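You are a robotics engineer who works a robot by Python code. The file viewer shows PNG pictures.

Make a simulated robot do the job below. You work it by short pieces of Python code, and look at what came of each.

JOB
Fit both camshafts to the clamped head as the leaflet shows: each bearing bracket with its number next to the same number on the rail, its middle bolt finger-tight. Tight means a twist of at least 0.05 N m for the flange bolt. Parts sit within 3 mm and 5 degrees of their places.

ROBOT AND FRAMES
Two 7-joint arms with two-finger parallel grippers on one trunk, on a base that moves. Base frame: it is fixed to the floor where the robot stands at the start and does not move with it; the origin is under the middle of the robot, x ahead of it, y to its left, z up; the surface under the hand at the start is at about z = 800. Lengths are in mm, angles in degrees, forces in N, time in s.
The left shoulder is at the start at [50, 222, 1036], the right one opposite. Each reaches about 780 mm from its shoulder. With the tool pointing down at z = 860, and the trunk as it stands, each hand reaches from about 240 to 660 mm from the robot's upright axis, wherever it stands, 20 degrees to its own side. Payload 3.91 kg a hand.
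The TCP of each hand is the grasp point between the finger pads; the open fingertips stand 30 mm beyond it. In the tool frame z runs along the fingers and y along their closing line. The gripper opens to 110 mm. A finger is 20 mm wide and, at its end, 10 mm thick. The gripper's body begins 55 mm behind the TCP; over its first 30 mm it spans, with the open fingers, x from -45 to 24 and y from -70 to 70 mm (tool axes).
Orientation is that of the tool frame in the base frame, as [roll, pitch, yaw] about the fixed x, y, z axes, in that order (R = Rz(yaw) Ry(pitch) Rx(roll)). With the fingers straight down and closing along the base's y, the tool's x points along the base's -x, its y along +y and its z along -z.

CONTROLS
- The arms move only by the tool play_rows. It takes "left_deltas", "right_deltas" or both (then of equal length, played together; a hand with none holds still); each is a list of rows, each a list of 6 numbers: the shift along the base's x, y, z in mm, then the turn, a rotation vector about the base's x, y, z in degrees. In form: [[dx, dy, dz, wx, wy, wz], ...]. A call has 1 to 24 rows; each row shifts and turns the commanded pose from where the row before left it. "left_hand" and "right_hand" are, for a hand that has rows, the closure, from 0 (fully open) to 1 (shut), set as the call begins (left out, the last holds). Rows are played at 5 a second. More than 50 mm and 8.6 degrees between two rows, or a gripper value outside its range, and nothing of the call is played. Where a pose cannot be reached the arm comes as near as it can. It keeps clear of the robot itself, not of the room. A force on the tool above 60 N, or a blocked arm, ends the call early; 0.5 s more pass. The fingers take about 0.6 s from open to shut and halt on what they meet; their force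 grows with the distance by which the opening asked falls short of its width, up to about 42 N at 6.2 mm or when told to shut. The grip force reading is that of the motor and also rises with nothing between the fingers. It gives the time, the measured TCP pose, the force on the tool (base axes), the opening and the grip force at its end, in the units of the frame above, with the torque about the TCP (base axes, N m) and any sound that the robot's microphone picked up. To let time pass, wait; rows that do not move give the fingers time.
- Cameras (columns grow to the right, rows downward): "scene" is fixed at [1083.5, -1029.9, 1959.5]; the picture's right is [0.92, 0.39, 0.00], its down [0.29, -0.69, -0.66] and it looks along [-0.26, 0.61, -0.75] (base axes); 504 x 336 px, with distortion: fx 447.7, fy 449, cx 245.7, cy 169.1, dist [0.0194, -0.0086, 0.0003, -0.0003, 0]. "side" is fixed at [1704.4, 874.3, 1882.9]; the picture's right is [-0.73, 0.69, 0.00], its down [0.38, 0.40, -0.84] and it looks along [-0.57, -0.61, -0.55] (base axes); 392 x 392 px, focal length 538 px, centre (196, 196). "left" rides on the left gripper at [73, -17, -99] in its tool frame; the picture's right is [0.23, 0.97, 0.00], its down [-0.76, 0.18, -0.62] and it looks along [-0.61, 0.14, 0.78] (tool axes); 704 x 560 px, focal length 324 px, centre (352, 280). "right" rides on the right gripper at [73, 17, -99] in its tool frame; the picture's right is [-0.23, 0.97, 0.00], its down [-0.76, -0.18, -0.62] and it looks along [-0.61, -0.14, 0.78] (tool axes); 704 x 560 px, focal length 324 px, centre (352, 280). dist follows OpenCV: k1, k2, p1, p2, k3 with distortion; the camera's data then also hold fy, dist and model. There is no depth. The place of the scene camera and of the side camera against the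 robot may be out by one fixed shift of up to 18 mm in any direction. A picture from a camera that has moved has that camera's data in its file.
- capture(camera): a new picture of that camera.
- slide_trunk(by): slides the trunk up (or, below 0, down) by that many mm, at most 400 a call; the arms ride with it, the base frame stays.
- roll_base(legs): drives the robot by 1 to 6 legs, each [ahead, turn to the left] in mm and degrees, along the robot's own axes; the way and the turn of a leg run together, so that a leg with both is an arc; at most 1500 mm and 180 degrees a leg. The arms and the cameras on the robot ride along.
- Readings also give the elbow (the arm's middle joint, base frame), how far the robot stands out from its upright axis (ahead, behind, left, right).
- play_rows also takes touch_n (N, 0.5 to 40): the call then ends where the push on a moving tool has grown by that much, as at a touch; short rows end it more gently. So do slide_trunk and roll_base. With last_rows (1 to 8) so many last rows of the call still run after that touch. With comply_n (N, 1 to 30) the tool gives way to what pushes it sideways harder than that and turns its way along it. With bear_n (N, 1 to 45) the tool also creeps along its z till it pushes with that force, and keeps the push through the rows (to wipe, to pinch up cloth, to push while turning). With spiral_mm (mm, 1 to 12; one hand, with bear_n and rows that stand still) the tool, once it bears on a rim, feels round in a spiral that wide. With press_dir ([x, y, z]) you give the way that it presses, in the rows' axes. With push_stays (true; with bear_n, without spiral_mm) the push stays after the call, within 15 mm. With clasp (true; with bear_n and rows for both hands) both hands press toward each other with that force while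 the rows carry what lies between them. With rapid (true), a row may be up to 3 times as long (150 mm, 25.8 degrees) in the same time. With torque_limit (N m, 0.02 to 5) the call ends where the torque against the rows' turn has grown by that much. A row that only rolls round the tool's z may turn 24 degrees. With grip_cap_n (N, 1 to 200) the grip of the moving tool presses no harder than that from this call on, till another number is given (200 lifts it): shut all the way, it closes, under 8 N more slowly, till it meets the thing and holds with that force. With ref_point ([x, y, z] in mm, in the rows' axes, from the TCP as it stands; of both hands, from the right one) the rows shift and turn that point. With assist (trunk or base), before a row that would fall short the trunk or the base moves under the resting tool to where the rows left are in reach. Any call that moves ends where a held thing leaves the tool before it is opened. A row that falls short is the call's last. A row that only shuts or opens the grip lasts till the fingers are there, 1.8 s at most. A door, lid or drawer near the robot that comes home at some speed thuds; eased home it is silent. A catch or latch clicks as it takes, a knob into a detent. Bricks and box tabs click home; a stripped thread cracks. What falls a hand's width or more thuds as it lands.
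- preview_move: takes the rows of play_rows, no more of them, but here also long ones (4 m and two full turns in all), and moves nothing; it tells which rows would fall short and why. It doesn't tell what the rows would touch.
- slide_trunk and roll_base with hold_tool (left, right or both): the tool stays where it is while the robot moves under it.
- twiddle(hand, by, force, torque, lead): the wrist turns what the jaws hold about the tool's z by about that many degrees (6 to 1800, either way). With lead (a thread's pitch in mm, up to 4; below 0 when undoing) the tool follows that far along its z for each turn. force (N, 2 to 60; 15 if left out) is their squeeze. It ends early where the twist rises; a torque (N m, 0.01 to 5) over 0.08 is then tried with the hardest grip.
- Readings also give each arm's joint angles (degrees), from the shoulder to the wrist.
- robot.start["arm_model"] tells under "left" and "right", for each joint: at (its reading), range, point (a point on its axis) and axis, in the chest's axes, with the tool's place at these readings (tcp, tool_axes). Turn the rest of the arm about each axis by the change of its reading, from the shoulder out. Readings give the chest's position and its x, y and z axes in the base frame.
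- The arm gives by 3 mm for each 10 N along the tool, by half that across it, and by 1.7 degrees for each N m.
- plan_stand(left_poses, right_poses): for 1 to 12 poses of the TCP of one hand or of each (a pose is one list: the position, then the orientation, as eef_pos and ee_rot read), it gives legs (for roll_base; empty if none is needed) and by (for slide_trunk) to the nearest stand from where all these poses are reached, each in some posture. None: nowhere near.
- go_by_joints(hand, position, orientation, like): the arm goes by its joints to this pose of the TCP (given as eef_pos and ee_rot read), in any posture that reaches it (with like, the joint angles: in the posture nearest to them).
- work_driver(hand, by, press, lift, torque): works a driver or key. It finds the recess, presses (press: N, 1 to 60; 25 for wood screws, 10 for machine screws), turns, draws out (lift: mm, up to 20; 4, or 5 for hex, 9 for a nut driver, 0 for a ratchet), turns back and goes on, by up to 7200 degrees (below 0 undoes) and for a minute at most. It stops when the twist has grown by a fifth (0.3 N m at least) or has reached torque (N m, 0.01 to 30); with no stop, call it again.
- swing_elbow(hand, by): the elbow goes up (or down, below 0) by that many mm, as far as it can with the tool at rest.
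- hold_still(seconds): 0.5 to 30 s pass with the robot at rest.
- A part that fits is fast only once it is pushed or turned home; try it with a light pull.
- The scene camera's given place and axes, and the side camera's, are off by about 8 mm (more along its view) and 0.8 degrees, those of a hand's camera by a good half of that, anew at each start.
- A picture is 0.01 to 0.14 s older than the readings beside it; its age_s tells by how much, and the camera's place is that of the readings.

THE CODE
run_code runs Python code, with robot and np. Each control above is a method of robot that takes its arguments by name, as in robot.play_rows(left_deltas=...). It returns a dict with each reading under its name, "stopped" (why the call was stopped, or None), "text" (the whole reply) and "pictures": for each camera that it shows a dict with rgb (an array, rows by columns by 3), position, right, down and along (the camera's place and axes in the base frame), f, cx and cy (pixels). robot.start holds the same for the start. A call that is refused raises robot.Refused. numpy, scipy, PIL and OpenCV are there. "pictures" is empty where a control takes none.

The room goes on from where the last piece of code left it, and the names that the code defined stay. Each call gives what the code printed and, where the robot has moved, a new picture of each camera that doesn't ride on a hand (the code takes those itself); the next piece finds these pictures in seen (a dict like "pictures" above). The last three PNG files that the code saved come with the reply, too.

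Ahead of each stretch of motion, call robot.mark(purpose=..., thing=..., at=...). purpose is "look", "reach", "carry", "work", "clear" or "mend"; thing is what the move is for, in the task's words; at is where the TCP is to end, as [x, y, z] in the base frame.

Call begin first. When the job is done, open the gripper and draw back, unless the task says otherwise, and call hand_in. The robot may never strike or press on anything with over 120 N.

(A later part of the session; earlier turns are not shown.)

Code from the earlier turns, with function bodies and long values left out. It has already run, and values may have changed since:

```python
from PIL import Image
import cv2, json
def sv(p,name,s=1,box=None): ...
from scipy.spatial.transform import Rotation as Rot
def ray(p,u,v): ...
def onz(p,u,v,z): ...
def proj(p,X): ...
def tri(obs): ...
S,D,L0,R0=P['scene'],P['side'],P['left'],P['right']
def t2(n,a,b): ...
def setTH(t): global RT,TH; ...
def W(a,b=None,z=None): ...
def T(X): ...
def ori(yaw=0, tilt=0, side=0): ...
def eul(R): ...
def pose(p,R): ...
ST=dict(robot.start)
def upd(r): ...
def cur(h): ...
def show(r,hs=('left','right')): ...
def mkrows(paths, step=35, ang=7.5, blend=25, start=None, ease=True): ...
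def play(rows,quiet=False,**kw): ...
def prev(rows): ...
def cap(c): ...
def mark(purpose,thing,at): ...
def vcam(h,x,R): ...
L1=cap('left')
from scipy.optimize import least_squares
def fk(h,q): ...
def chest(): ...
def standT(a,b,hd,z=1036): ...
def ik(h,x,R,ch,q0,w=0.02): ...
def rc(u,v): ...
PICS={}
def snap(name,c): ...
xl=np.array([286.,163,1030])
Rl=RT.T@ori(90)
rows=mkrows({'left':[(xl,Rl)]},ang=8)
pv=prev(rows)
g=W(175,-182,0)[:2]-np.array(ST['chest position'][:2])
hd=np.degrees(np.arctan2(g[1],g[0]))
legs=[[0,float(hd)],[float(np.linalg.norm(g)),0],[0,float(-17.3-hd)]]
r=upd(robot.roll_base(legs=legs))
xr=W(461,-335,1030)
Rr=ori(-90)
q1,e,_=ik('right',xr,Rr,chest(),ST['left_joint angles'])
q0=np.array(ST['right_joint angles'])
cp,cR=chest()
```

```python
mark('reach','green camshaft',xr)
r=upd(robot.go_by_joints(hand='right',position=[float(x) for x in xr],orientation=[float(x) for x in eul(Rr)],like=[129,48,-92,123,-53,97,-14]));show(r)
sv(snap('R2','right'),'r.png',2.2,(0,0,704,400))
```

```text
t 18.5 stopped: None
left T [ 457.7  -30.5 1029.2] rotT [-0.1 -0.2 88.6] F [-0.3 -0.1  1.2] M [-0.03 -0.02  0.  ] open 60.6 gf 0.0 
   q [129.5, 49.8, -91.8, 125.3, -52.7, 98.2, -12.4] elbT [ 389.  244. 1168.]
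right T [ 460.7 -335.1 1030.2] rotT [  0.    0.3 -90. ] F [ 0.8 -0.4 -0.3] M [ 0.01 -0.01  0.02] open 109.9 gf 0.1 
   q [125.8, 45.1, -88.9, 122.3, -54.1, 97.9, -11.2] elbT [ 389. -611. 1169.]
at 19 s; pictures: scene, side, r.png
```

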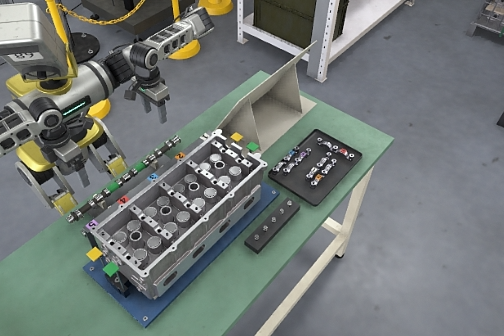

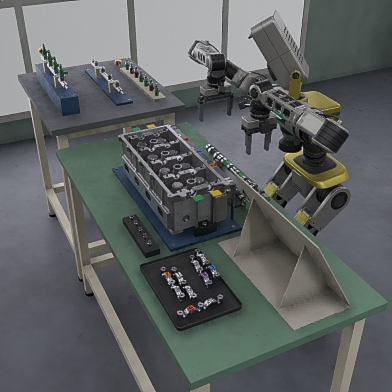

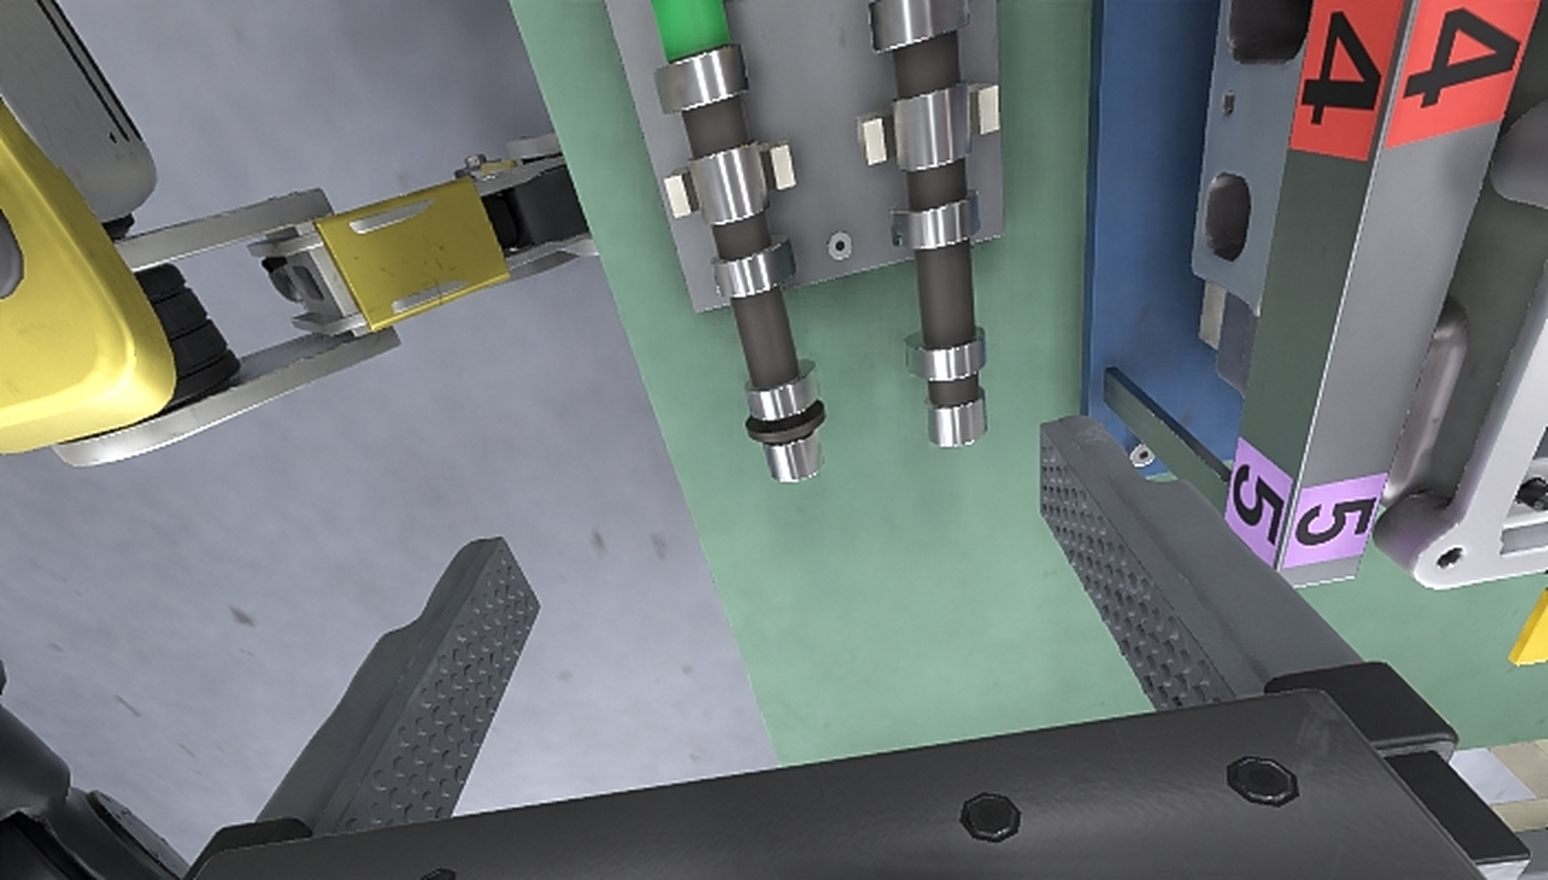

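```python
from PIL import ImageDraw
OBS={}
def add(pic,s,off=(0,0),**pts):
    for k,(u,v) in pts.items(): OBS[(pic,k)]=np.array([off[0]+u/s,off[1]+v/s])
def montage(items,name='m.png',hw=10,z=11,cols=7):
    n=len(items);sz=2*hw*z;im=Image.new('RGB',(cols*(sz+4),((n-1)//cols+1)*(sz+4)))
    for i,(lab,p,uv) in enumerate(items):
        src=Image.fromarray(np.array(p['rgb'],dtype=np.uint8))
        t=src.transform((sz,sz),Image.EXTENT,(uv[0]-hw,uv[1]-hw,uv[0]+hw,uv[1]+hw),Image.BICUBIC)
        d=ImageDraw.Draw(t);c=sz//2
        d.line([c-5,c,c+5,c],fill=(255,0,0));d.line([c,c-5,c,c+5],fill=(255,0,0));d.rectangle([0,0,100,11],fill=(0,0,0));d.text((1,0),lab,fill=(255,255,0))
        im.paste(t,((i%cols)*(sz+4),(i//cols)*(sz+4)))
    im.save(name)
def gray(p): return cv2.cvtColor(np.array(p['rgb'],dtype=np.uint8),cv2.COLOR_RGB2GRAY).astype(np.float32)
from scipy.ndimage import map_coordinates
from scipy.optimize import minimize
def symc(p,uv,r=4):
    # centre of point symmetry near uv
    g=gray(p);yy,xx=np.mgrid[-r:r+.01:.5,-r:r+.01:.5];m=xx**2+yy**2<=r*r;xx=xx[m];yy=yy[m]
    def f(c):
        a=map_coordinates(g,[c[1]-.5+yy,c[0]-.5+xx],order=1);b=map_coordinates(g,[c[1]-.5-yy,c[0]-.5-xx],order=1)
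        return ((a-b)**2).mean()/(a.var()+1)
    uv=np.array(uv,float)
    s=minimize(f,uv,method='Nelder-Mead',options=dict(initial_simplex=[uv,uv+[.5,0],uv+[0,.5]],xatol=.02,fatol=1e-4))
    return s.x if np.linalg.norm(s.x-uv)<max(1.5,r/2) else uv
add('R0',2,rackL=(943,296),rackR=(520,263),plateNR=(382,419),rimN5=(358,556),rimN4=(507,566),rimN3=(691,575),rimN2=(850,585),m4=(554,650),m3=(702,658),m2=(848,665))
add('R1',2.2,rackR=(1123,48),plateNR=(921,346),plateFR=(955,605),rimN4=(1274,407),m4=(1277,540),m3=(1501,494),rimF3=(1428,667))
add('R2',2.2,rackR=(840,246),plateNR=(1142,456),rimN5=(1451,556))
add('L0',2,rackL=(295,341),plateNL=(432,551))
add('L3',2.2,rackL=(692,281),plateNL=(415,488),rimN1=(132,618))
add('S0',8,(80,120),m1=(1214,267),m2=(1016,433),m3=(798,614),m4=(565,812),m5=(314,1025),rimN1=(1077,107),rimN2=(805,323),rimN3=(594,487),rimN4=(335,692),rimN5=(108,868),rimF5=(524,1227),rimF4=(746,1025),rimF3=(1003,790),rimF2=(1209,599),rimF1=(1477,356),plateFL=(1551,578),plateNR=(94,1190))
add('S0',3,plateFR=(435,955))
for (pn,k),uv in list(OBS.items()):
    OBS[(pn,k)]=symc(PICS[pn],uv,2 if pn=='S0' else (7 if pn in('R2','L3') else 3.5))
add('S0',8,(80,120),yelL=(1252,134),grnL=(1382,212),yelR=(114,1073),grnR=(247,1191),t1=(1117,359),t2=(911,533),t3=(687,722),t4=(446,927))
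add('R1',2.2,yelR=(984,554),grnR=(993,640),t3=(1380,508),l4a=(1289,319),l4b=(1355,299),l5a=(1050,381),l5b=(1108,363),rkFR=(1096,191))
add('R0',2,t3=(630,647.5),t2=(774.5,656),rkNR=(495,151),rkNL=(990,193),l4a=(518,506),l4b=(564,510),l5a=(345,494),l5b=(389,498),l2a=(864,528),l2b=(911,531))
add('R2',2.2,rkNR=(698,313),rkFR=(1003,235),l4a=(1386,149),l5a=(1284,569),l5b=(1298,485))
add('L3',2.2,rkNL=(836,337),l2b=(153,186))
add('L0',2,rkNL=(336,256),l2b=(58,572),leaf=(531,462));add('R0',2,leaf=(1150,330))
montage([(pn+' '+k,PICS[pn],uv) for (pn,k),uv in OBS.items() if pn!='S0'])
sv(PICS['L2'],'l.png',2,(0,0,704,400))
```

```text
at 19 s; pictures: m.png, l.png
```

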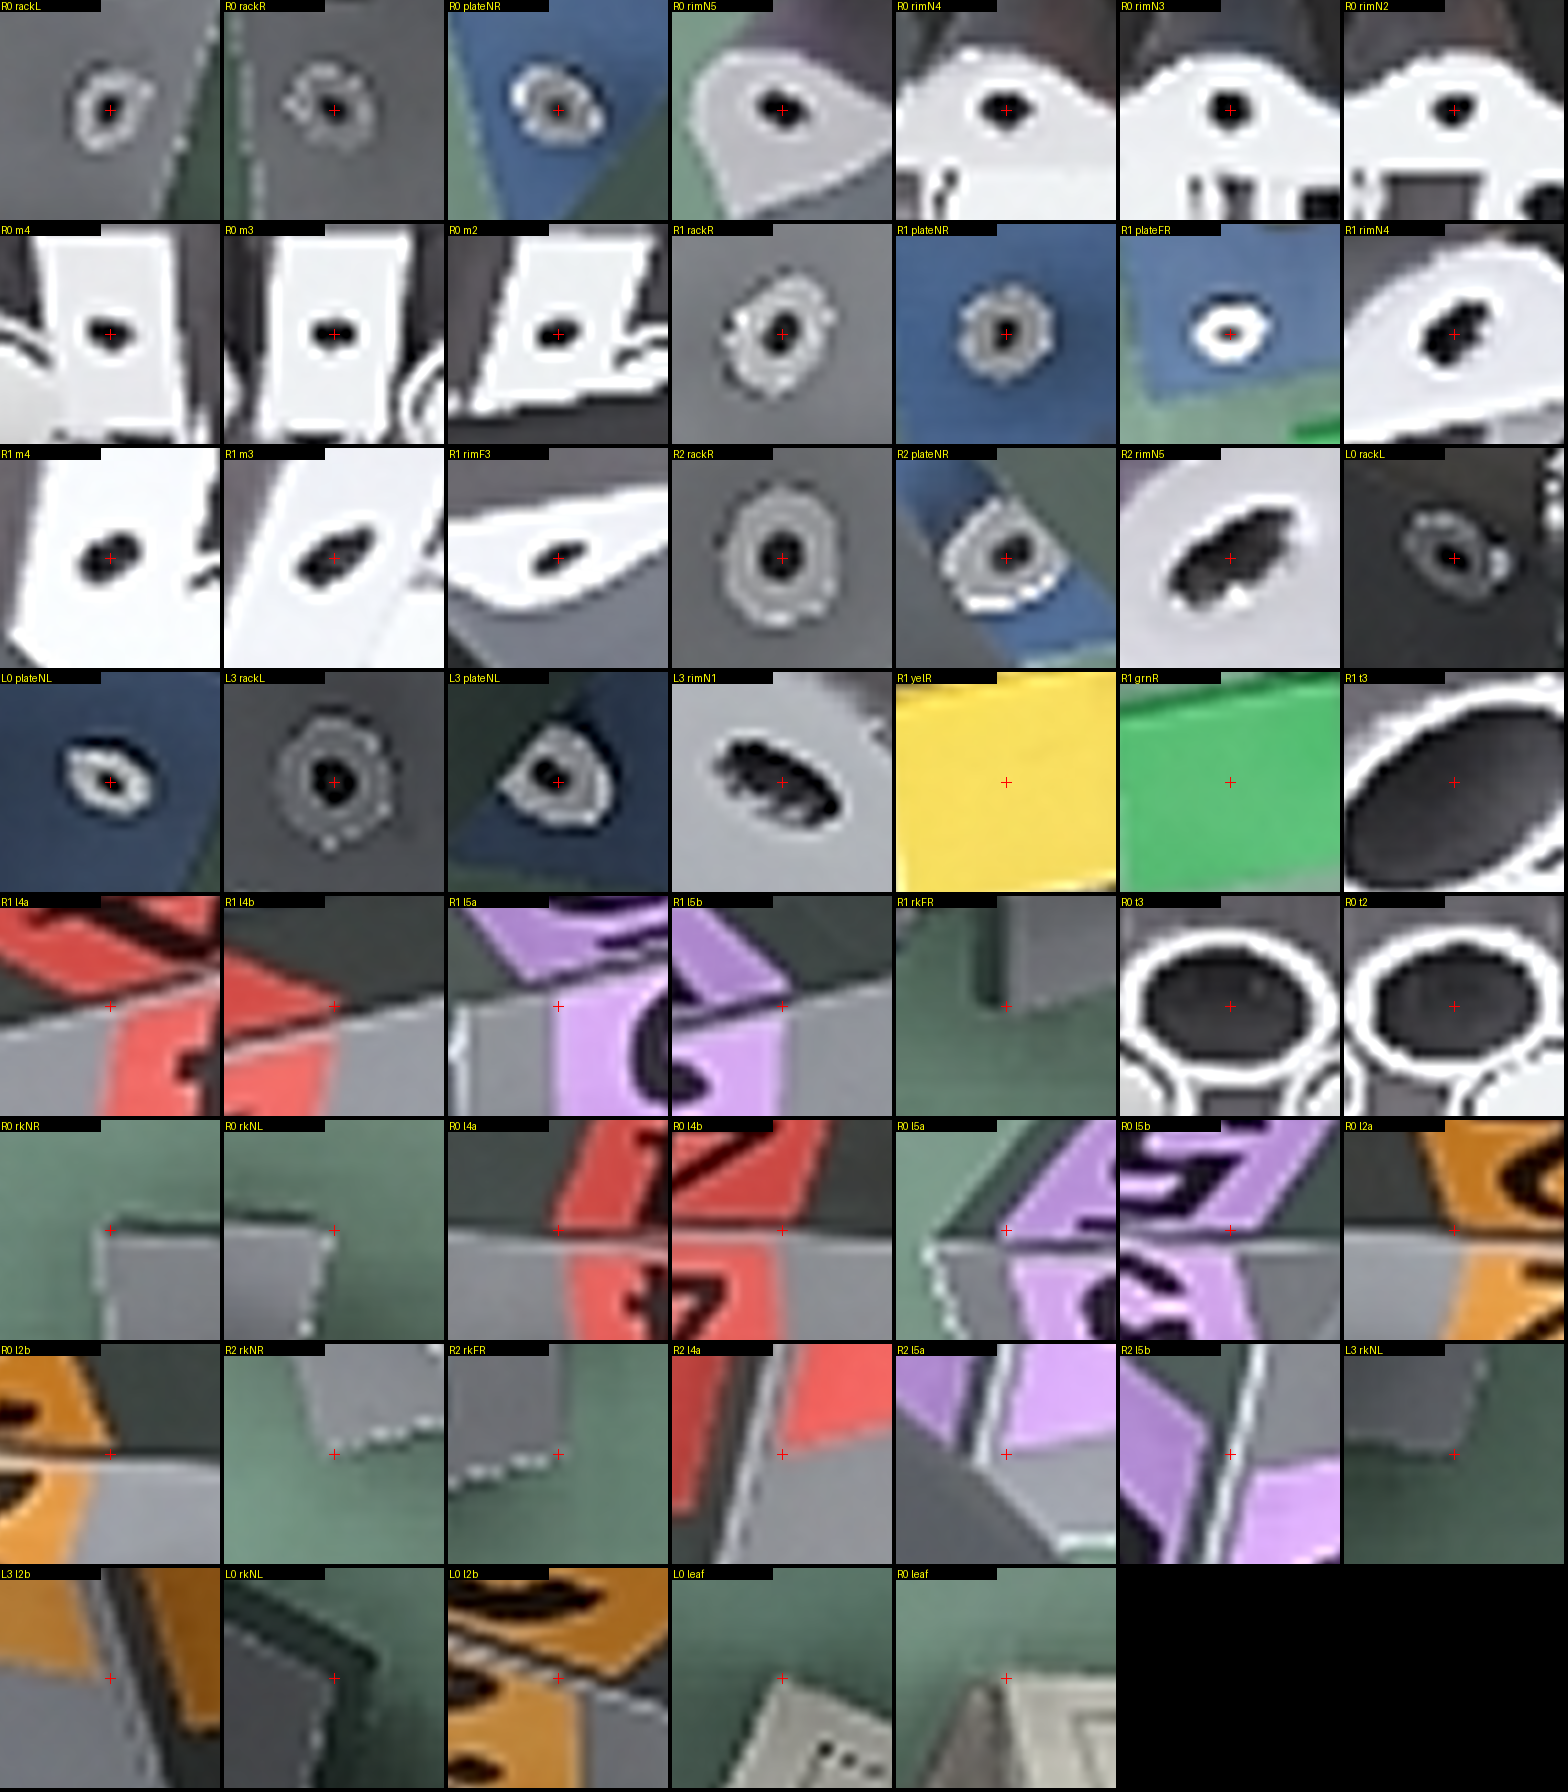

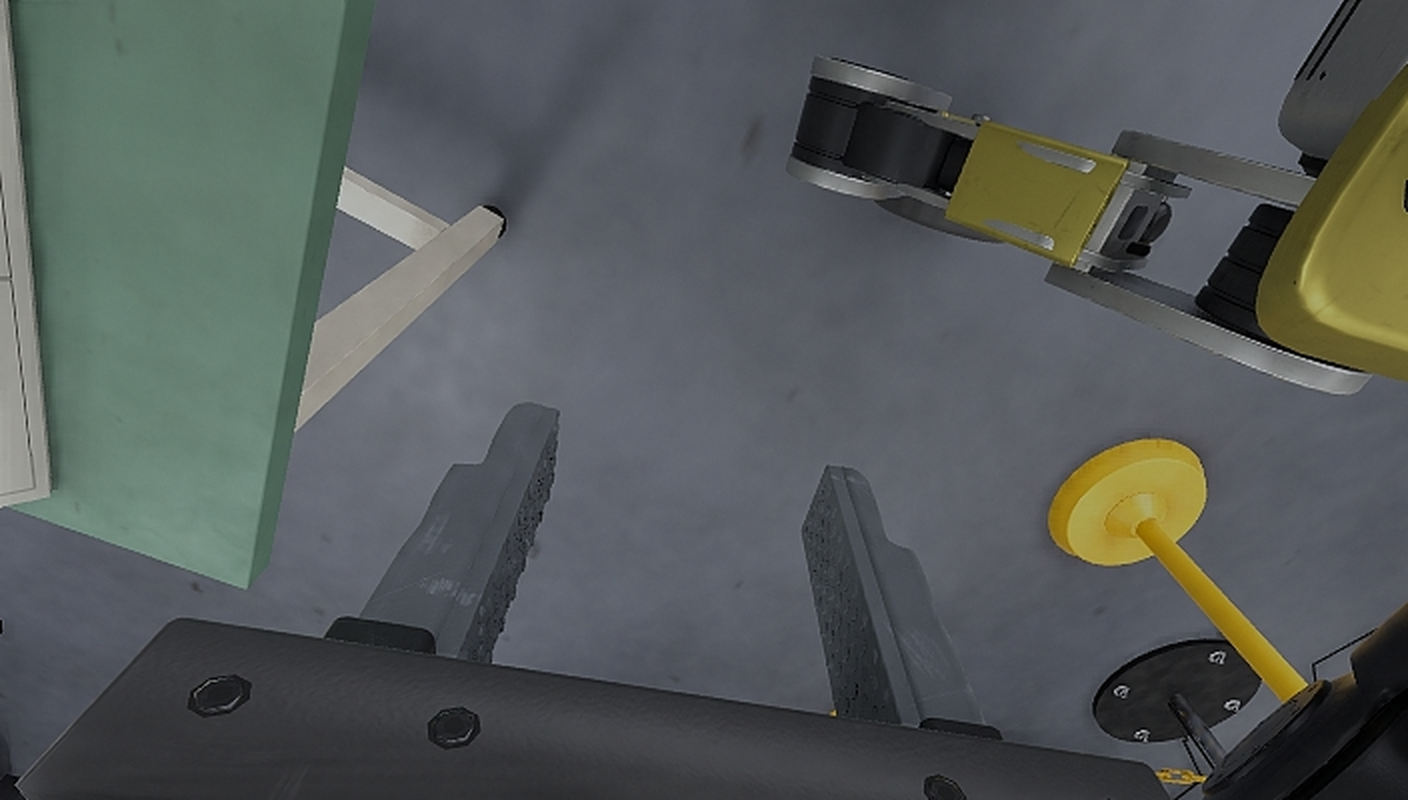

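```python
def adj(pn,z=11,**d):
    for k,v in d.items(): OBS[(pn,k)]=OBS[(pn,k)]+np.array(v)/z
adj('R2',plateNR=(10,-5),rkNR=(-2,0),rkFR=(0,4),l4a=(-3,0),l5a=(-8,0),l5b=(23,12))
adj('L3',plateNL=(-10,-6),l2b=(-12,-2))
adj('R1',l4a=(12,10),l4b=(3,26),l5a=(-3,-16),l5b=(2,9),rkFR=(0,2),t3=(0,14))
adj('R0',t3=(-3,0),t2=(2,-2),rkNR=(-14,4),rkNL=(0,4),l4a=(4,13),l4b=(-4,10),l5a=(2,24),l5b=(2,16),l2a=(16,14),l2b=(-17,12),leaf=(-5,-4))
adj('L0',rkNL=(0,-2),l2b=(20,16),leaf=(-2,3))
for n,p in PICS.items():
    if 'tcp' in p:
        with np.printoptions(precision=4): print(n,(p['R'].T@(p['position']-p['tcp'])).round(1),p['R'].T@p['right'],p['R'].T@p['along'])
it=[]
for n,op in (('L0',110),('L2',60.6),('R1',110),('R2',110)):
    p=PICS[n]
    for sy in(-1,1):
        for sx in (1,-1):
            uv=proj(p,p['tcp']+p['R']@np.array([10*sx,sy*op/2,30]));it.append((f'{n} {uv.round()}',p,uv.round()))
montage(it,hw=22,z=8,cols=4)
```

```text
L0 [ 73.8 -18.7 -98.8] [0.2281 0.9736 0.0004] [-0.6064  0.1418  0.7824]
R0 [ 74.6  16.7 -97. ] [-0.2271  0.9738  0.0016] [-0.6069 -0.1428  0.7819]
L1 [ 73.1 -18.  -99.1] [0.2279 0.9738 0.0005] [-0.6071  0.1417  0.7819]
L2 [ 73.3 -17.3 -98.4] [ 0.2258  0.9742 -0.0009] [-0.6056  0.1409  0.7831]
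L3 [ 73.1 -17.  -99.3] [0.2271 0.9738 0.0006] [-0.6076  0.1412  0.7816]
R1 [ 72.2  16.8 -97.7] [-0.2267  0.974  -0.0001] [-0.6067 -0.1411  0.7822]
R2 [ 72.2  16.7 -98.3] [-0.2263  0.974   0.0002] [-0.6084 -0.1415  0.7809]
at 19 s; pictures: m.png
```

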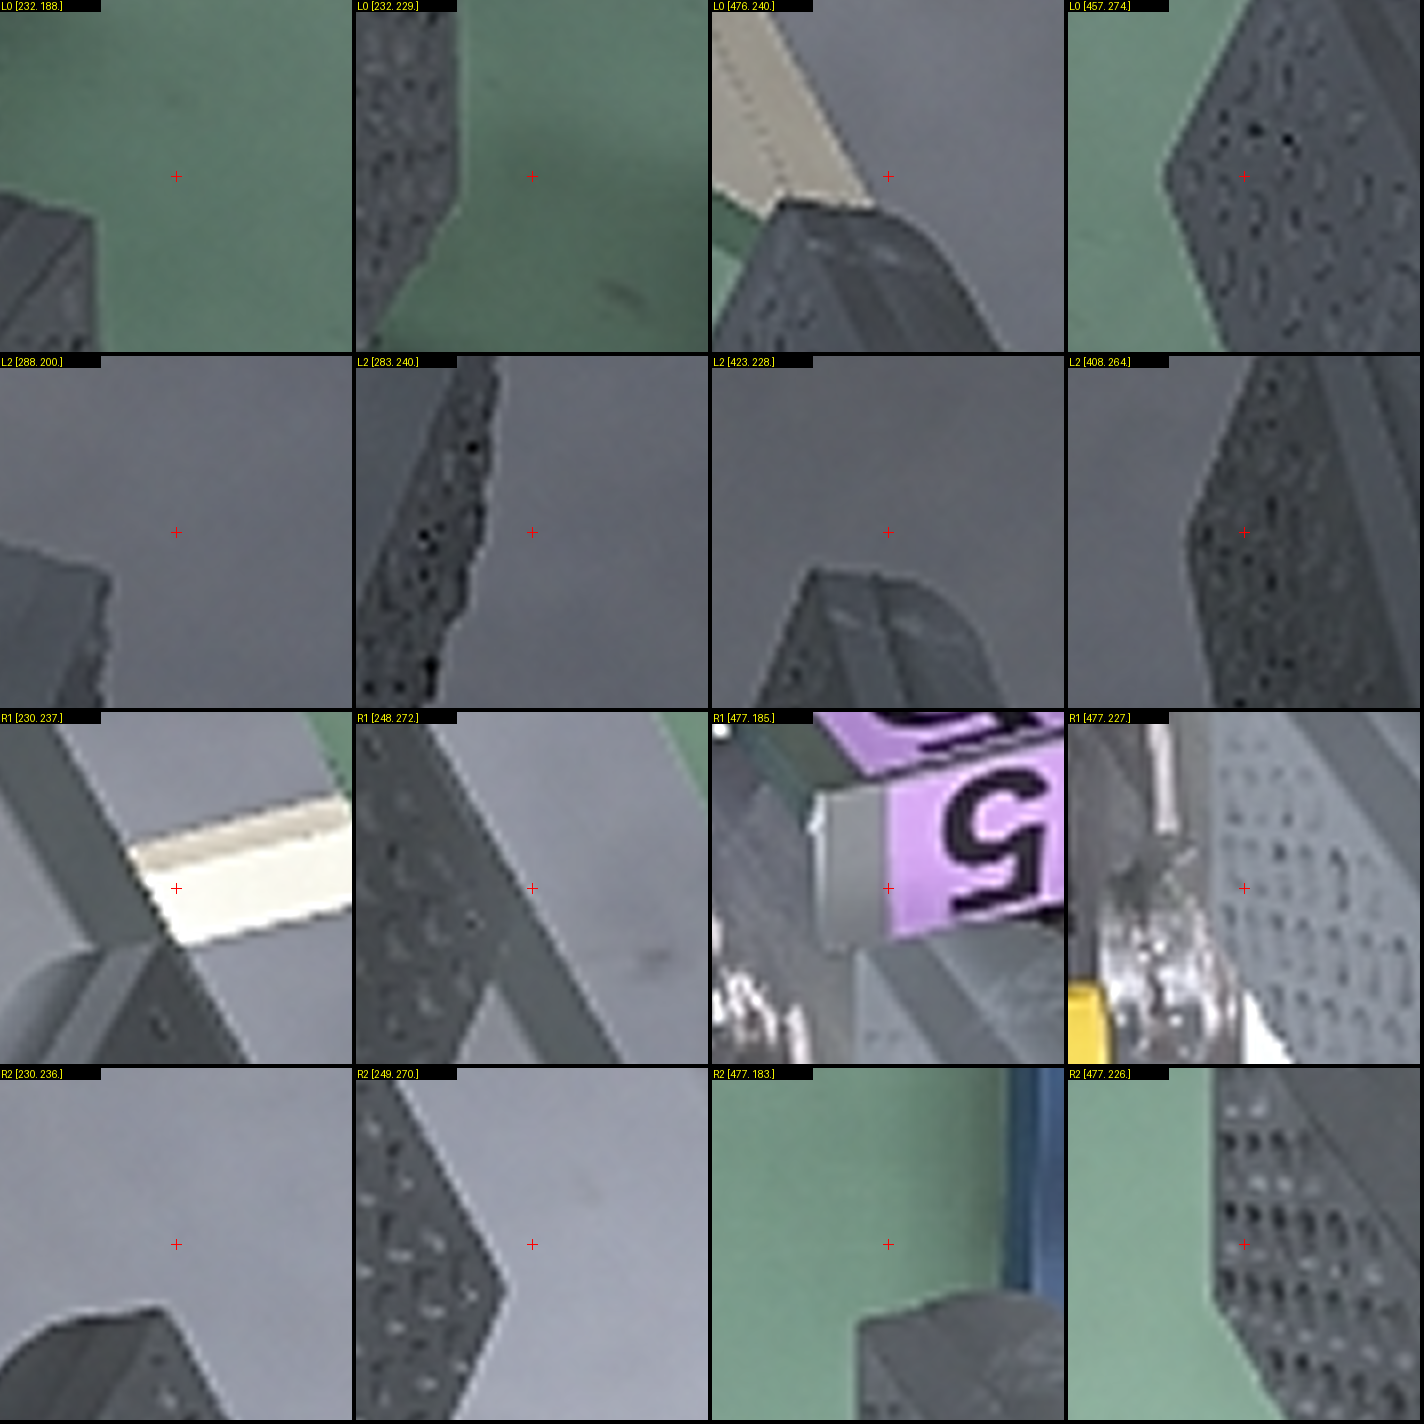

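```python
FT=[('left',110,1,-1,221.9,193.25),('left',110,-1,-1,223.25,232),('left',110,1,1,462.75,242.9),('left',110,-1,1,446.6,274.4),
('left',60.5,1,-1,279.9,205.25),('left',60.5,1,1,413.6,232.5),('left',60.5,-1,1,400.6,265),
('right',110,1,-1,228.5,243.9),('right',110,-1,-1,246.1,275.6),('right',110,1,1,473.1,192.9),('right',110,-1,1,473,232.9)]
SC={'left':[(219,695),(453,727),(945,795),(1121,819)],'right':[(213,834),(392,810),(901,743),(1148,710)]}
SC={h:[np.array(x)/2 for x in v] for h,v in SC.items()}
def orth(M):
    U,_,V=np.linalg.svd(M);return U@V
def cR_(p): return orth(np.stack([p['right'],p['down'],p['along']],1))
NOM={}
for h,s in (('left',1),('right',-1)):
    r_=np.array([0.2268*s,0.974,0]);a_=np.array([-0.607,0.1414*s,0.782]);NOM[h]=(np.array([73,-17*s,-98.6]),orth(np.stack([r_,np.cross(a_,r_),a_],1)))
def mk(p,o,M):
    q=dict(p);q.update(position=o,right=M[:,0],down=M[:,1],along=M[:,2]);return q
def rv(v): return Rot.from_rotvec(np.radians(v)).as_matrix()
HC=dict(f=323.5,cx=352,cy=280)
def toolcam(h,c): return NOM[h][0]+c[:3],rv(c[3:])@NOM[h][1]
def toolpose(p):
    # mean of the TCP reading and of what the camera's data imply
    h=p['cam'];R2=cR_(p)@NOM[h][1].T;x2=p['position']-R2@NOM[h][0]
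    return (x2+p['tcp'])/2,orth(R2+p['R'])
def corr(p,c,e=np.zeros(6)):
    h=p['cam']
    if h in NOM:
        if 'tp' not in p: p['tp']=toolpose(p)
        x,R=p['tp'];x=x+e[:3];R=rv(e[3:])@R;o,M=toolcam(h,c);q=mk(p,x+R@o,R@M);q['tcpc']=x;q['Rc']=R;return q
    return mk(p,p['position']+c[:3],rv(c[3:])@cR_(p))
CAL={c:np.zeros(6) for c in('left','right','scene','side')};PE={};PT={};GP=np.array([9.3,30,0,24,-62,46,24,-62,24.])
SAMEZ=[['m1','m2','m3','m4','m5'],['t1','t2','t3','t4'],['rimN%d'%i for i in range(1,6)]+['rimF%d'%i for i in range(1,6)],['plateNR','plateFR','plateNL','plateFL'],['yelL','grnL','yelR','grnR'],['rackL','rackR'],['rkNR','rkNL','rkFR'],['l2a','l2b','l4a','l4b','l5a','l5b']]
def BA(verbose=True):
    global GP
    pics=sorted({k[0] for k in OBS});hp=[n for n in pics if PICS[n]['cam'] in NOM];pts=sorted({k[1] for k in OBS});cams=list(CAL)
    for k in pts:
        if k not in PT:
            o=[(corr(PICS[pn],CAL[PICS[pn]['cam']]),*uv) for (pn,kk),uv in OBS.items() if kk==k]
            PT[k]=tri(o)[0] if len(o)>1 else onz(*o[0],900)
    x0=np.concatenate([CAL[c] for c in cams]+[PE.get(n,np.zeros(6)) for n in hp]+[PT[k] for k in pts]+[GP])
    by={pn:[k for (a,k) in OBS if a==pn] for pn in pics}
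    def un(x):
        i=0;C={};E={};X={}
        for c in cams: C[c]=x[i:i+6];i+=6
        for n in hp: E[n]=x[i:i+6];i+=6
        for k in pts: X[k]=x[i:i+3];i+=3
        return C,E,X,x[i:]
    def f(x,lab=None):
        C,E,X,g=un(x);r=[]
        for pn in pics:
            q=corr(PICS[pn],C[PICS[pn]['cam']],E.get(pn,np.zeros(6)))
            d=proj(q,np.array([X[k] for k in by[pn]]))-np.array([OBS[(pn,k)] for k in by[pn]]);r.append(d.ravel()/(0.4 if pn in hp else 0.25))
            if lab is not None: lab+= [((pn,k),dd) for k,dd in zip(by[pn],d)]
        tc={h:mk(HC,*toolcam(h,C[h])) for h in NOM}
        for h,op,sx,sy,u,v in FT:
            d=proj(tc[h],[sx*g[0],sy*(op/2+g[2]),g[1]])-[u,v];r.append(d/0.6)
            if lab is not None: lab.append(((h,op,sx,sy),d))
        for h in NOM:
            d=proj(tc[h],np.array([[g[3],-g[5],g[4]],[g[6],-g[8],g[7]],[g[6],g[8],g[7]],[g[3],g[5],g[4]]]))-np.array(SC[h]);r.append(d.ravel()/1.0)
            if lab is not None: lab+=[((h,'screw'),dd) for dd in d]
        r.append((g-np.array([9.3,30,0,24,-62,46,24,-62,24.]))/np.array([1,1,.7,3,30,30,3,30,30]))
        for c in cams: r.append(C[c]/(np.array([3,3,3,.4,.4,.4]) if c in NOM else np.array([14,14,14,.7,.7,.7])))
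        for n in hp: r.append(E[n]/np.array([.6,.6,.6,.08,.08,.08]))
        for k in pts: r.append((X[k]-PT[k])/300)
        for grp in SAMEZ:
            z=np.array([X[k][2] for k in grp if k in X])
            if len(z)>1: r.append((z-z.mean())/0.15)
        return np.concatenate(r)
    s=least_squares(f,x0,loss='soft_l1',f_scale=2,x_scale='jac',max_nfev=40)
    C,E,X,GP=un(s.x);CAL.update(C);PE.update(E);lab=[];f(s.x,lab);PT.update(X)
    with np.printoptions(precision=2):
        print('rms',np.sqrt(np.mean([d@d for _,d in lab])),'big',[(k,d) for k,d in lab if np.linalg.norm(d)>1])
        for c in cams: print(c,C[c])
        print('GP',GP)
        if verbose:
            for n in hp: print(n,E[n])
    if verbose:
        print('; '.join(f'{k} {T(PT[k])}' for k in pts))
def C_(n): return corr(PICS[n],CAL[PICS[n]['cam']],PE.get(n,np.zeros(6)))
import time; t0=time.time(); BA(); print(time.time()-t0)
```

```text
rms 0.1740688960102135 big []
left [ 4.59  4.13 -2.81  0.37  0.13  0.42]
right [ 1.45  1.96 -0.28  0.06  0.49 -0.12]
scene [ -8.09  15.4  -25.3    0.11  -0.62   0.05]
side [0. 0. 0. 0. 0. 0.]
GP [  9.66  30.19   0.54  23.28 -63.42  45.71  23.12 -63.31  25.15]
L0 [ 0.01 -0.02 -0.14  0.01  0.   -0.  ]
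L3 [ 0.05  0.14 -0.01  0.   -0.    0.  ]
R0 [-0.2  -0.21  0.11 -0.02  0.06 -0.01]
R1 [-0.12  0.13  0.34  0.04 -0.04  0.01]
R2 [ 0.28 -0.06 -0.25 -0.01 -0.    0.  ]
grnL [744.8  94.8 962. ]; grnR [ 747.4 -442.3  962. ]; l2a [594.1 -87.4 958.1]; l2b [594.4 -61.3 958.1]; l4a [ 595.6 -302.1  958.2]; l4b [ 595.3 -275.8  958.1]; l5a [ 595.9 -406.1  958.2]; l5b [ 596.  -379.7  958.1]; leaf [502.9 134.5 803.8]; m1 [714.1  33.5 959.6]; m2 [714.2 -73.5 959.6]; m3 [ 714.8 -181.4  959.6]; m4 [ 715.6 -288.2  959.6]; m5 [ 716.4 -392.5  959.6]; plateFL [835.5  95.7 813.3]; plateFR [ 837.4 -443.5  813.3]; plateNL [614.6  94.9 813.3]; plateNR [ 617.7 -444.8  813.3]; rackL [489.7 -27.8 813. ]; rackR [ 491.5 -323.7  813. ]; rimF1 [822.1  54.3 971.5]; rimF2 [822.5 -91.7 971.5]; rimF3 [ 823.6 -193.6  971.5]; rimF4 [ 824.4 -308.9  971.5]; rimF5 [ 824.9 -399.3  971.5]; rimN1 [626.8  53.5 971.5]; rimN2 [627.7 -92.9 971.5]; rimN3 [ 628.1 -194.7  971.5]; rimN4 [ 629.  -309.8  971.5]; rimN5 [ 629.  -401.   971.5]; rkFR [ 555.7 -335.3  808.9]; rkNL [425.2 -16.4 808.9]; rkNR [ 427.5 -336.3  808.9]; t1 [713.8 -19.8 953.3]; t2 [ 714.5 -127.3  953.3]; t3 [ 714.6 -234.7  953.3]; t4 [ 715.6 -340.   953.3]; yelL [680.3  94.1 962. ]; yelR [ 684.3 -443.2  962. ]
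4.077192783355713
at 19 s; pictures: none, as the robot has not moved
```

```python
setTH(-17.15)
print({k:T(PT[k]) for k in ['m1','m2','m3','m4','m5','t1','t4','grnL','grnR','yelL','yelR']})
def ortho(q,z,a0,a1,b0,b1,s=6,grid=10,gain=1,marks=()):
    # picture: right = -b, up = +a
    bb=b1-(np.arange(int((b1-b0)*s))+.5)/s;aa=a1-(np.arange(int((a1-a0)*s))+.5)/s
    B,A=np.meshgrid(bb,aa);X=np.stack([A,B,np.full_like(A,z)],-1)@RT.T
    uv=proj(q,X).astype(np.float32)-.5
    uv[((X-q['position'])@q['along'])<1]=-100
    im=cv2.remap(np.array(q['rgb'],dtype=np.uint8),uv[...,0],uv[...,1],cv2.INTER_CUBIC)
    im=Image.fromarray(np.clip(im*float(gain),0,255).astype(np.uint8));d=ImageDraw.Draw(im)
    if grid:
        for b in range(int(np.ceil(b0/grid))*grid,int(b1)+1,grid):
            x=(b1-b)*s;d.text((x+1,0),str(b),fill=(255,255,0))
            for a in range(int(np.ceil(a0/grid))*grid,int(a1)+1,grid):
                y=(a1-a)*s;d.rectangle([x-1,y-1,x,y],fill=(0,255,255))
        for a in range(int(np.ceil(a0/grid))*grid,int(a1)+1,grid): d.text((0,(a1-a)*s-5),str(a),fill=(255,255,0))
    for m in marks:
        x=(b1-m[1])*s;y=(a1-m[0])*s;d.line([x-5,y,x+5,y],fill=(255,0,0));d.line([x,y-5,x,y+5],fill=(255,0,0))
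        for rr in m[2:]: d.ellipse([x-rr*s,y-rr*s,x+rr*s,y+rr*s],outline=(255,0,0))
    return im
def stack(ims,name,h=False):
    if h:
        o=Image.new('RGB',(sum(i.width+4 for i in ims),max(i.height for i in ims)));x=0
        for i in ims:o.paste(i,(x,0));x+=i.width+4
    else:
        o=Image.new('RGB',(max(i.width for i in ims),sum(i.height+4 for i in ims)));y=0
        for i in ims:o.paste(i,(0,y));y+=i.height+4
    if name:o.save(name)
    return o
stack([ortho(C_(n),848,430,560,-110,60,4.5,gain=g) for n,g in(('L3',1.6),('L0',1.6),('R0',1.2))],'a.png')
stack([ortho(C_(n),848,430,560,-430,-260,4.5,gain=g) for n,g in(('R2',1.3),('R1',1.2),('R0',1.2))],'b.png')
```

```text
{'m1': array([714.3,  29.8, 959.6]), 'm2': array([713.8, -77.3, 959.6]), 'm3': array([ 713.8, -185.2,  959.6]), 'm4': array([ 714.1, -292. ,  959.6]), 'm5': array([ 714.3, -396.2,  959.6]), 't1': array([713.7, -23.5, 953.3]), 't4': array([ 713.8, -343.8,  953.3]), 'grnL': array([745.3,  90.9, 962. ]), 'grnR': array([ 745. , -446.2,  962. ]), 'yelL': array([680.8,  90.6, 962. ]), 'yelR': array([ 682. , -446.7,  962. ])}
at 19 s; pictures: a.png, b.png
```

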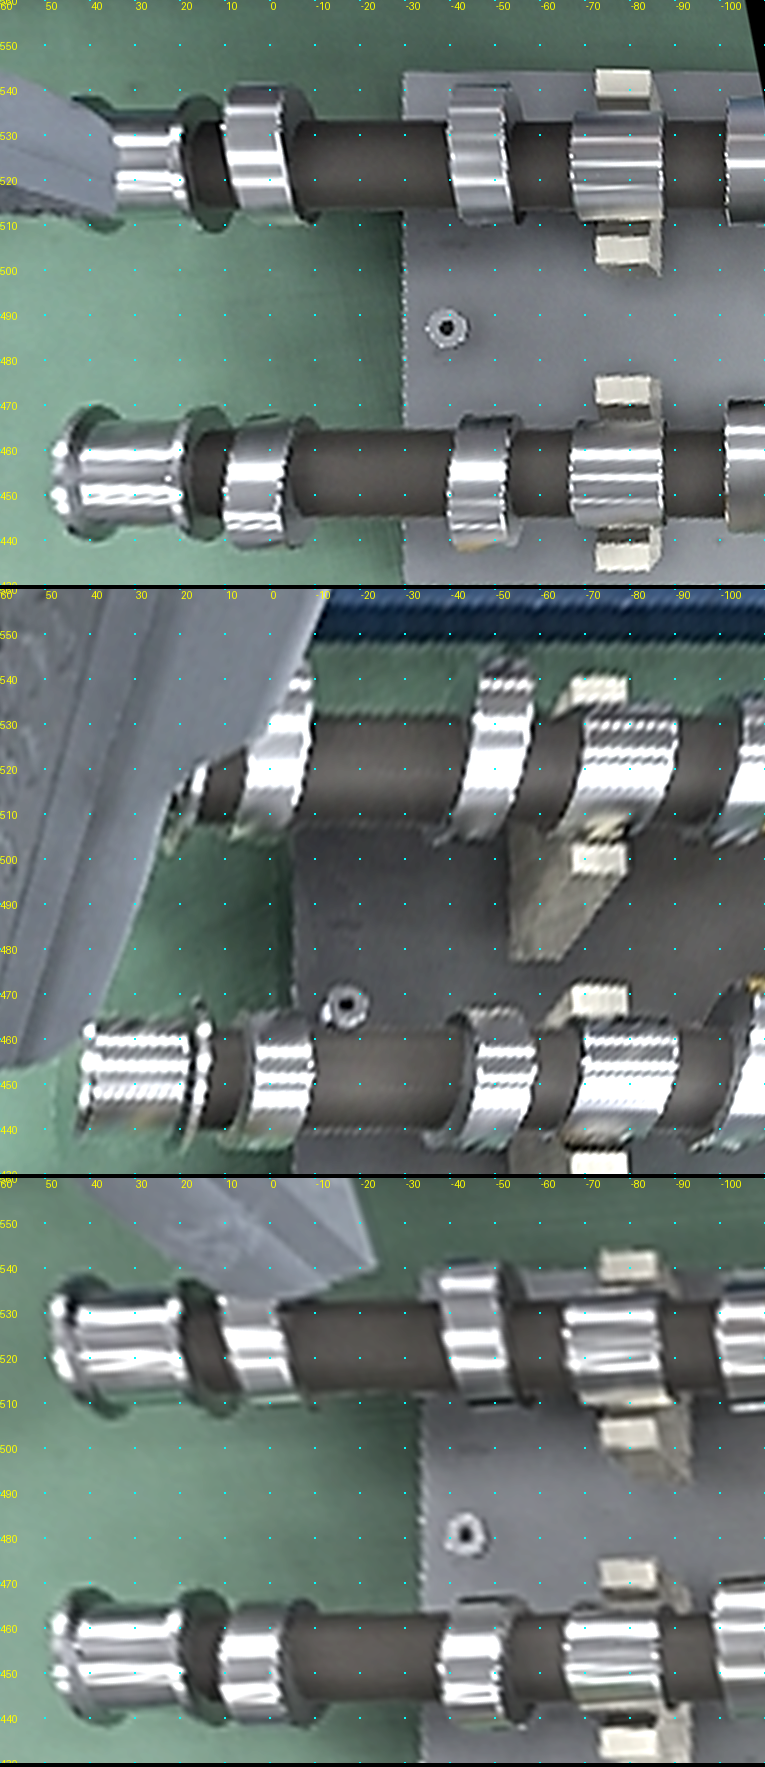

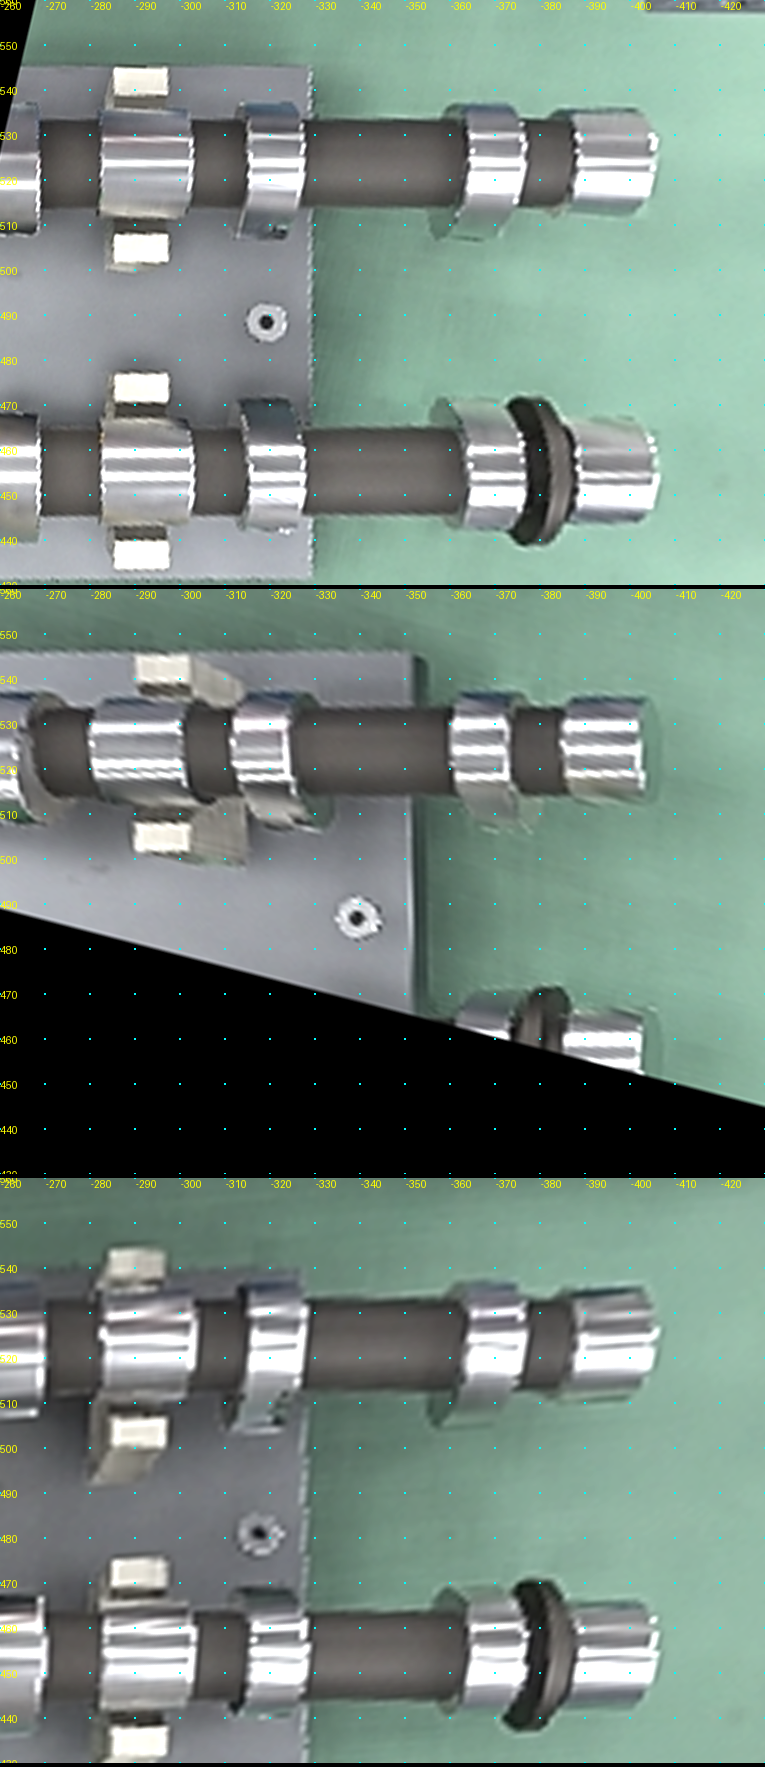

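```python
RL,RR=ori(90),ori(-90);BL,BR=-23.6,-343.7
def both(a,z,db=0): return {'left':(W(a,BL+db,z),RL),'right':(W(a,BR+db,z),RR)}
def path2(*wps): return {h:[both(*w)[h] for w in wps] for h in('left','right')}
prev(mkrows(path2((454.6,866.5),(454.6,1035),(746,1035),(746,983))))
mark('reach','green camshaft',W(454.6,BL,866.5))
r=play(mkrows(path2((454.6,910),(454.6,866.5)),step=30),left_hand=0.62,right_hand=0.62)
snap('L4','left');snap('R3','right')
def over(q,lines,s=2.2,box=(130,0,570,360),gain=1.3):
    im=Image.fromarray(np.clip(np.array(q['rgb'])*float(gain),0,255).astype(np.uint8)).crop(box);im=im.resize((int(im.width*s),int(im.height*s)),Image.BICUBIC);d=ImageDraw.Draw(im)
    for L in lines:
        uv=(proj(q,np.array(L))-box[:2])*s
        for u,v in uv: d.point((u,v),fill=(255,0,0));d.point((u+1,v),fill=(255,0,0))
    return im
def shaftlines(q,a,z,r=9.65,b0=-420,b1=50):
    c=T(q['position']);v=np.array([a-c[0],z-c[2]]);L=np.linalg.norm(v);v/=L;n=np.array([-v[1],v[0]]);rr=r/np.sqrt(1-(r/L)**2)
    return [[W(a+s*rr*n[0],b,z+s*rr*n[1]) for b in np.arange(b0,b1,1.5) if (W(a,b,z)-q['position'])@q['along']>30] for s in(-1,1)]
stack([over(C_(n),shaftlines(C_(n),454.6,842.3),s=2) for n in('L4','R3')],'a.png',True)
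```

```text
preview: every row is in reach
t 20.5 stopped: None
left T [454.  -22.5 865.3] rotT [ 0.1 -0.3 90.1] F [ 0.4  0.3 -0.4] M [-0.01 -0.03 -0.02] open 41.6 gf 0.1 
   q [111.0, 54.4, -107.0, 140.0, -81.9, 81.3, -5.1] elbT [ 408.  259. 1096.]
right T [ 455.4 -343.   866.1] rotT [ -0.1  -0.4 -90.1] F [-0.1  0.4 -0.8] M [-0.01 -0.   -0.04] open 42.4 gf 0.0 
   q [108.1, 47.4, -103.8, 136.2, -81.7, 81.6, -4.8] elbT [ 413. -620. 1097.]
  | left joints allow a turn about the tool's z of: [160.0, -180.0]
  | right joints allow a turn about the tool's z of: [180.0, -160.0]
at 20 s; pictures: scene, side, a.png
```

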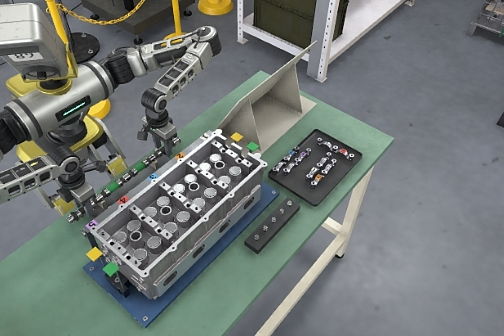

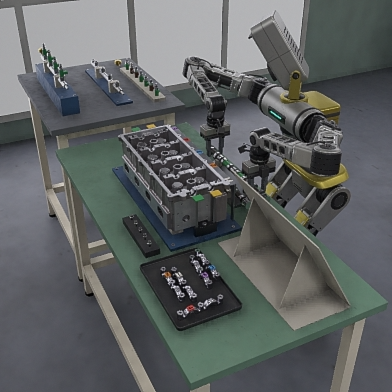

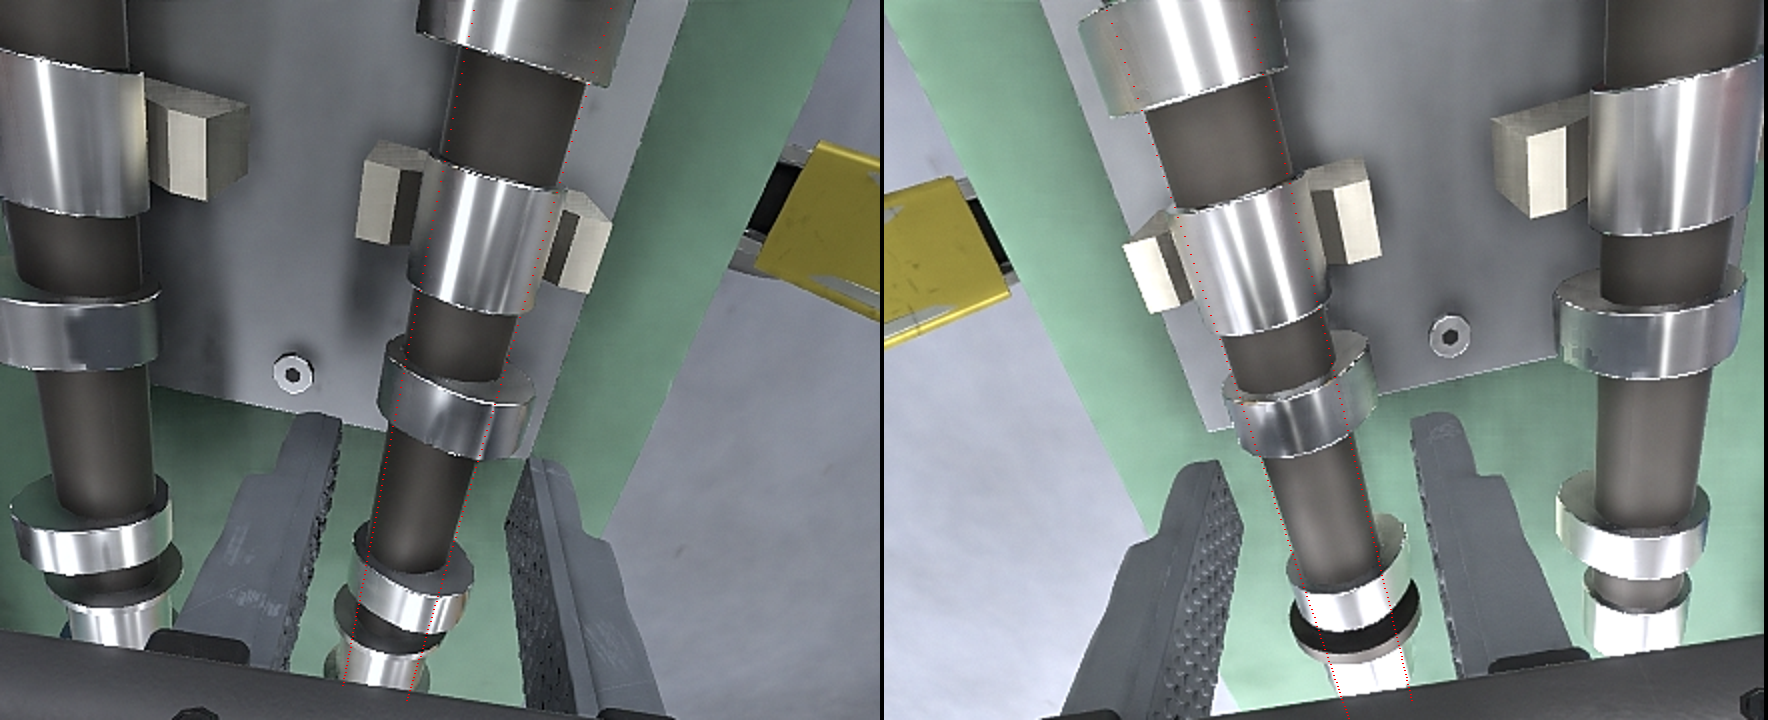

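```python
Z6=[0.]*6
mark('carry','green camshaft',W(746,BL,984))
r=play({'left':[Z6],'right':[Z6]},left_hand=1,right_hand=1)
def rel2(d): return {h:[(cur(h)[0]+W(d),cur(h)[1])] for h in('left','right')}
snap('L5','left');snap('R4','right')
if 14<ST['left_opening']<21 and 14<ST['right_opening']<21:
    r=play(mkrows(rel2([0,0,40]),step=14))
snap('L6','left');snap('R5','right')
stack([stack([over(C_(n),[],s=2) for n in ns],None,True) for ns in(('L5','R4'),('L6','R5'))],'a.png')
```

```text
t 21.0 stopped: None
left T [456.  -22.3 865.9] rotT [-0.1 -0.4 90.1] F [3.5 0.  0.6] M [0.01 0.01 0.04] open 19.9 gf 41.9 
   q [111.0, 54.3, -107.0, 139.9, -82.1, 81.2, -5.1] elbT [ 408.  259. 1096.]
right T [ 455.  -342.9  866.1] rotT [  0.   -0.3 -90.1] F [-1.3  0.3  0.2] M [-0.06  0.05  0.06] open 20.0 gf 42.6 
   q [108.0, 47.6, -103.8, 136.4, -81.9, 81.5, -4.7] elbT [ 413. -623. 1100.]
  | left joints allow a turn about the tool's z of: [160.0, -180.0]
  | right joints allow a turn about the tool's z of: [180.0, -160.0]
t 22.6 stopped: None
left T [454.9 -23.4 907.9] rotT [-0.  -0.4 90.1] F [ 0.1  0.3 -7.9] M [ 0.29 -0.    0.07] open 20.0 gf 42.3 
   q [115.5, 54.4, -101.7, 138.4, -73.3, 85.7, -6.6] elbT [ 403.  261. 1118.]
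right T [ 454.1 -343.5  906.8] rotT [ -0.2  -0.1 -90. ] F [-0.8 -1.2 -6.4] M [0.16 0.01 0.03] open 20.0 gf 42.0 
   q [112.9, 48.4, -99.6, 135.2, -73.9, 85.0, -6.7] elbT [ 402. -624. 1117.]
  | left joints allow a turn about the tool's z of: [170.0, -180.0]
  | right joints allow a turn about the tool's z of: [200.0, -170.0]
at 23 s; pictures: scene, side, a.png
```

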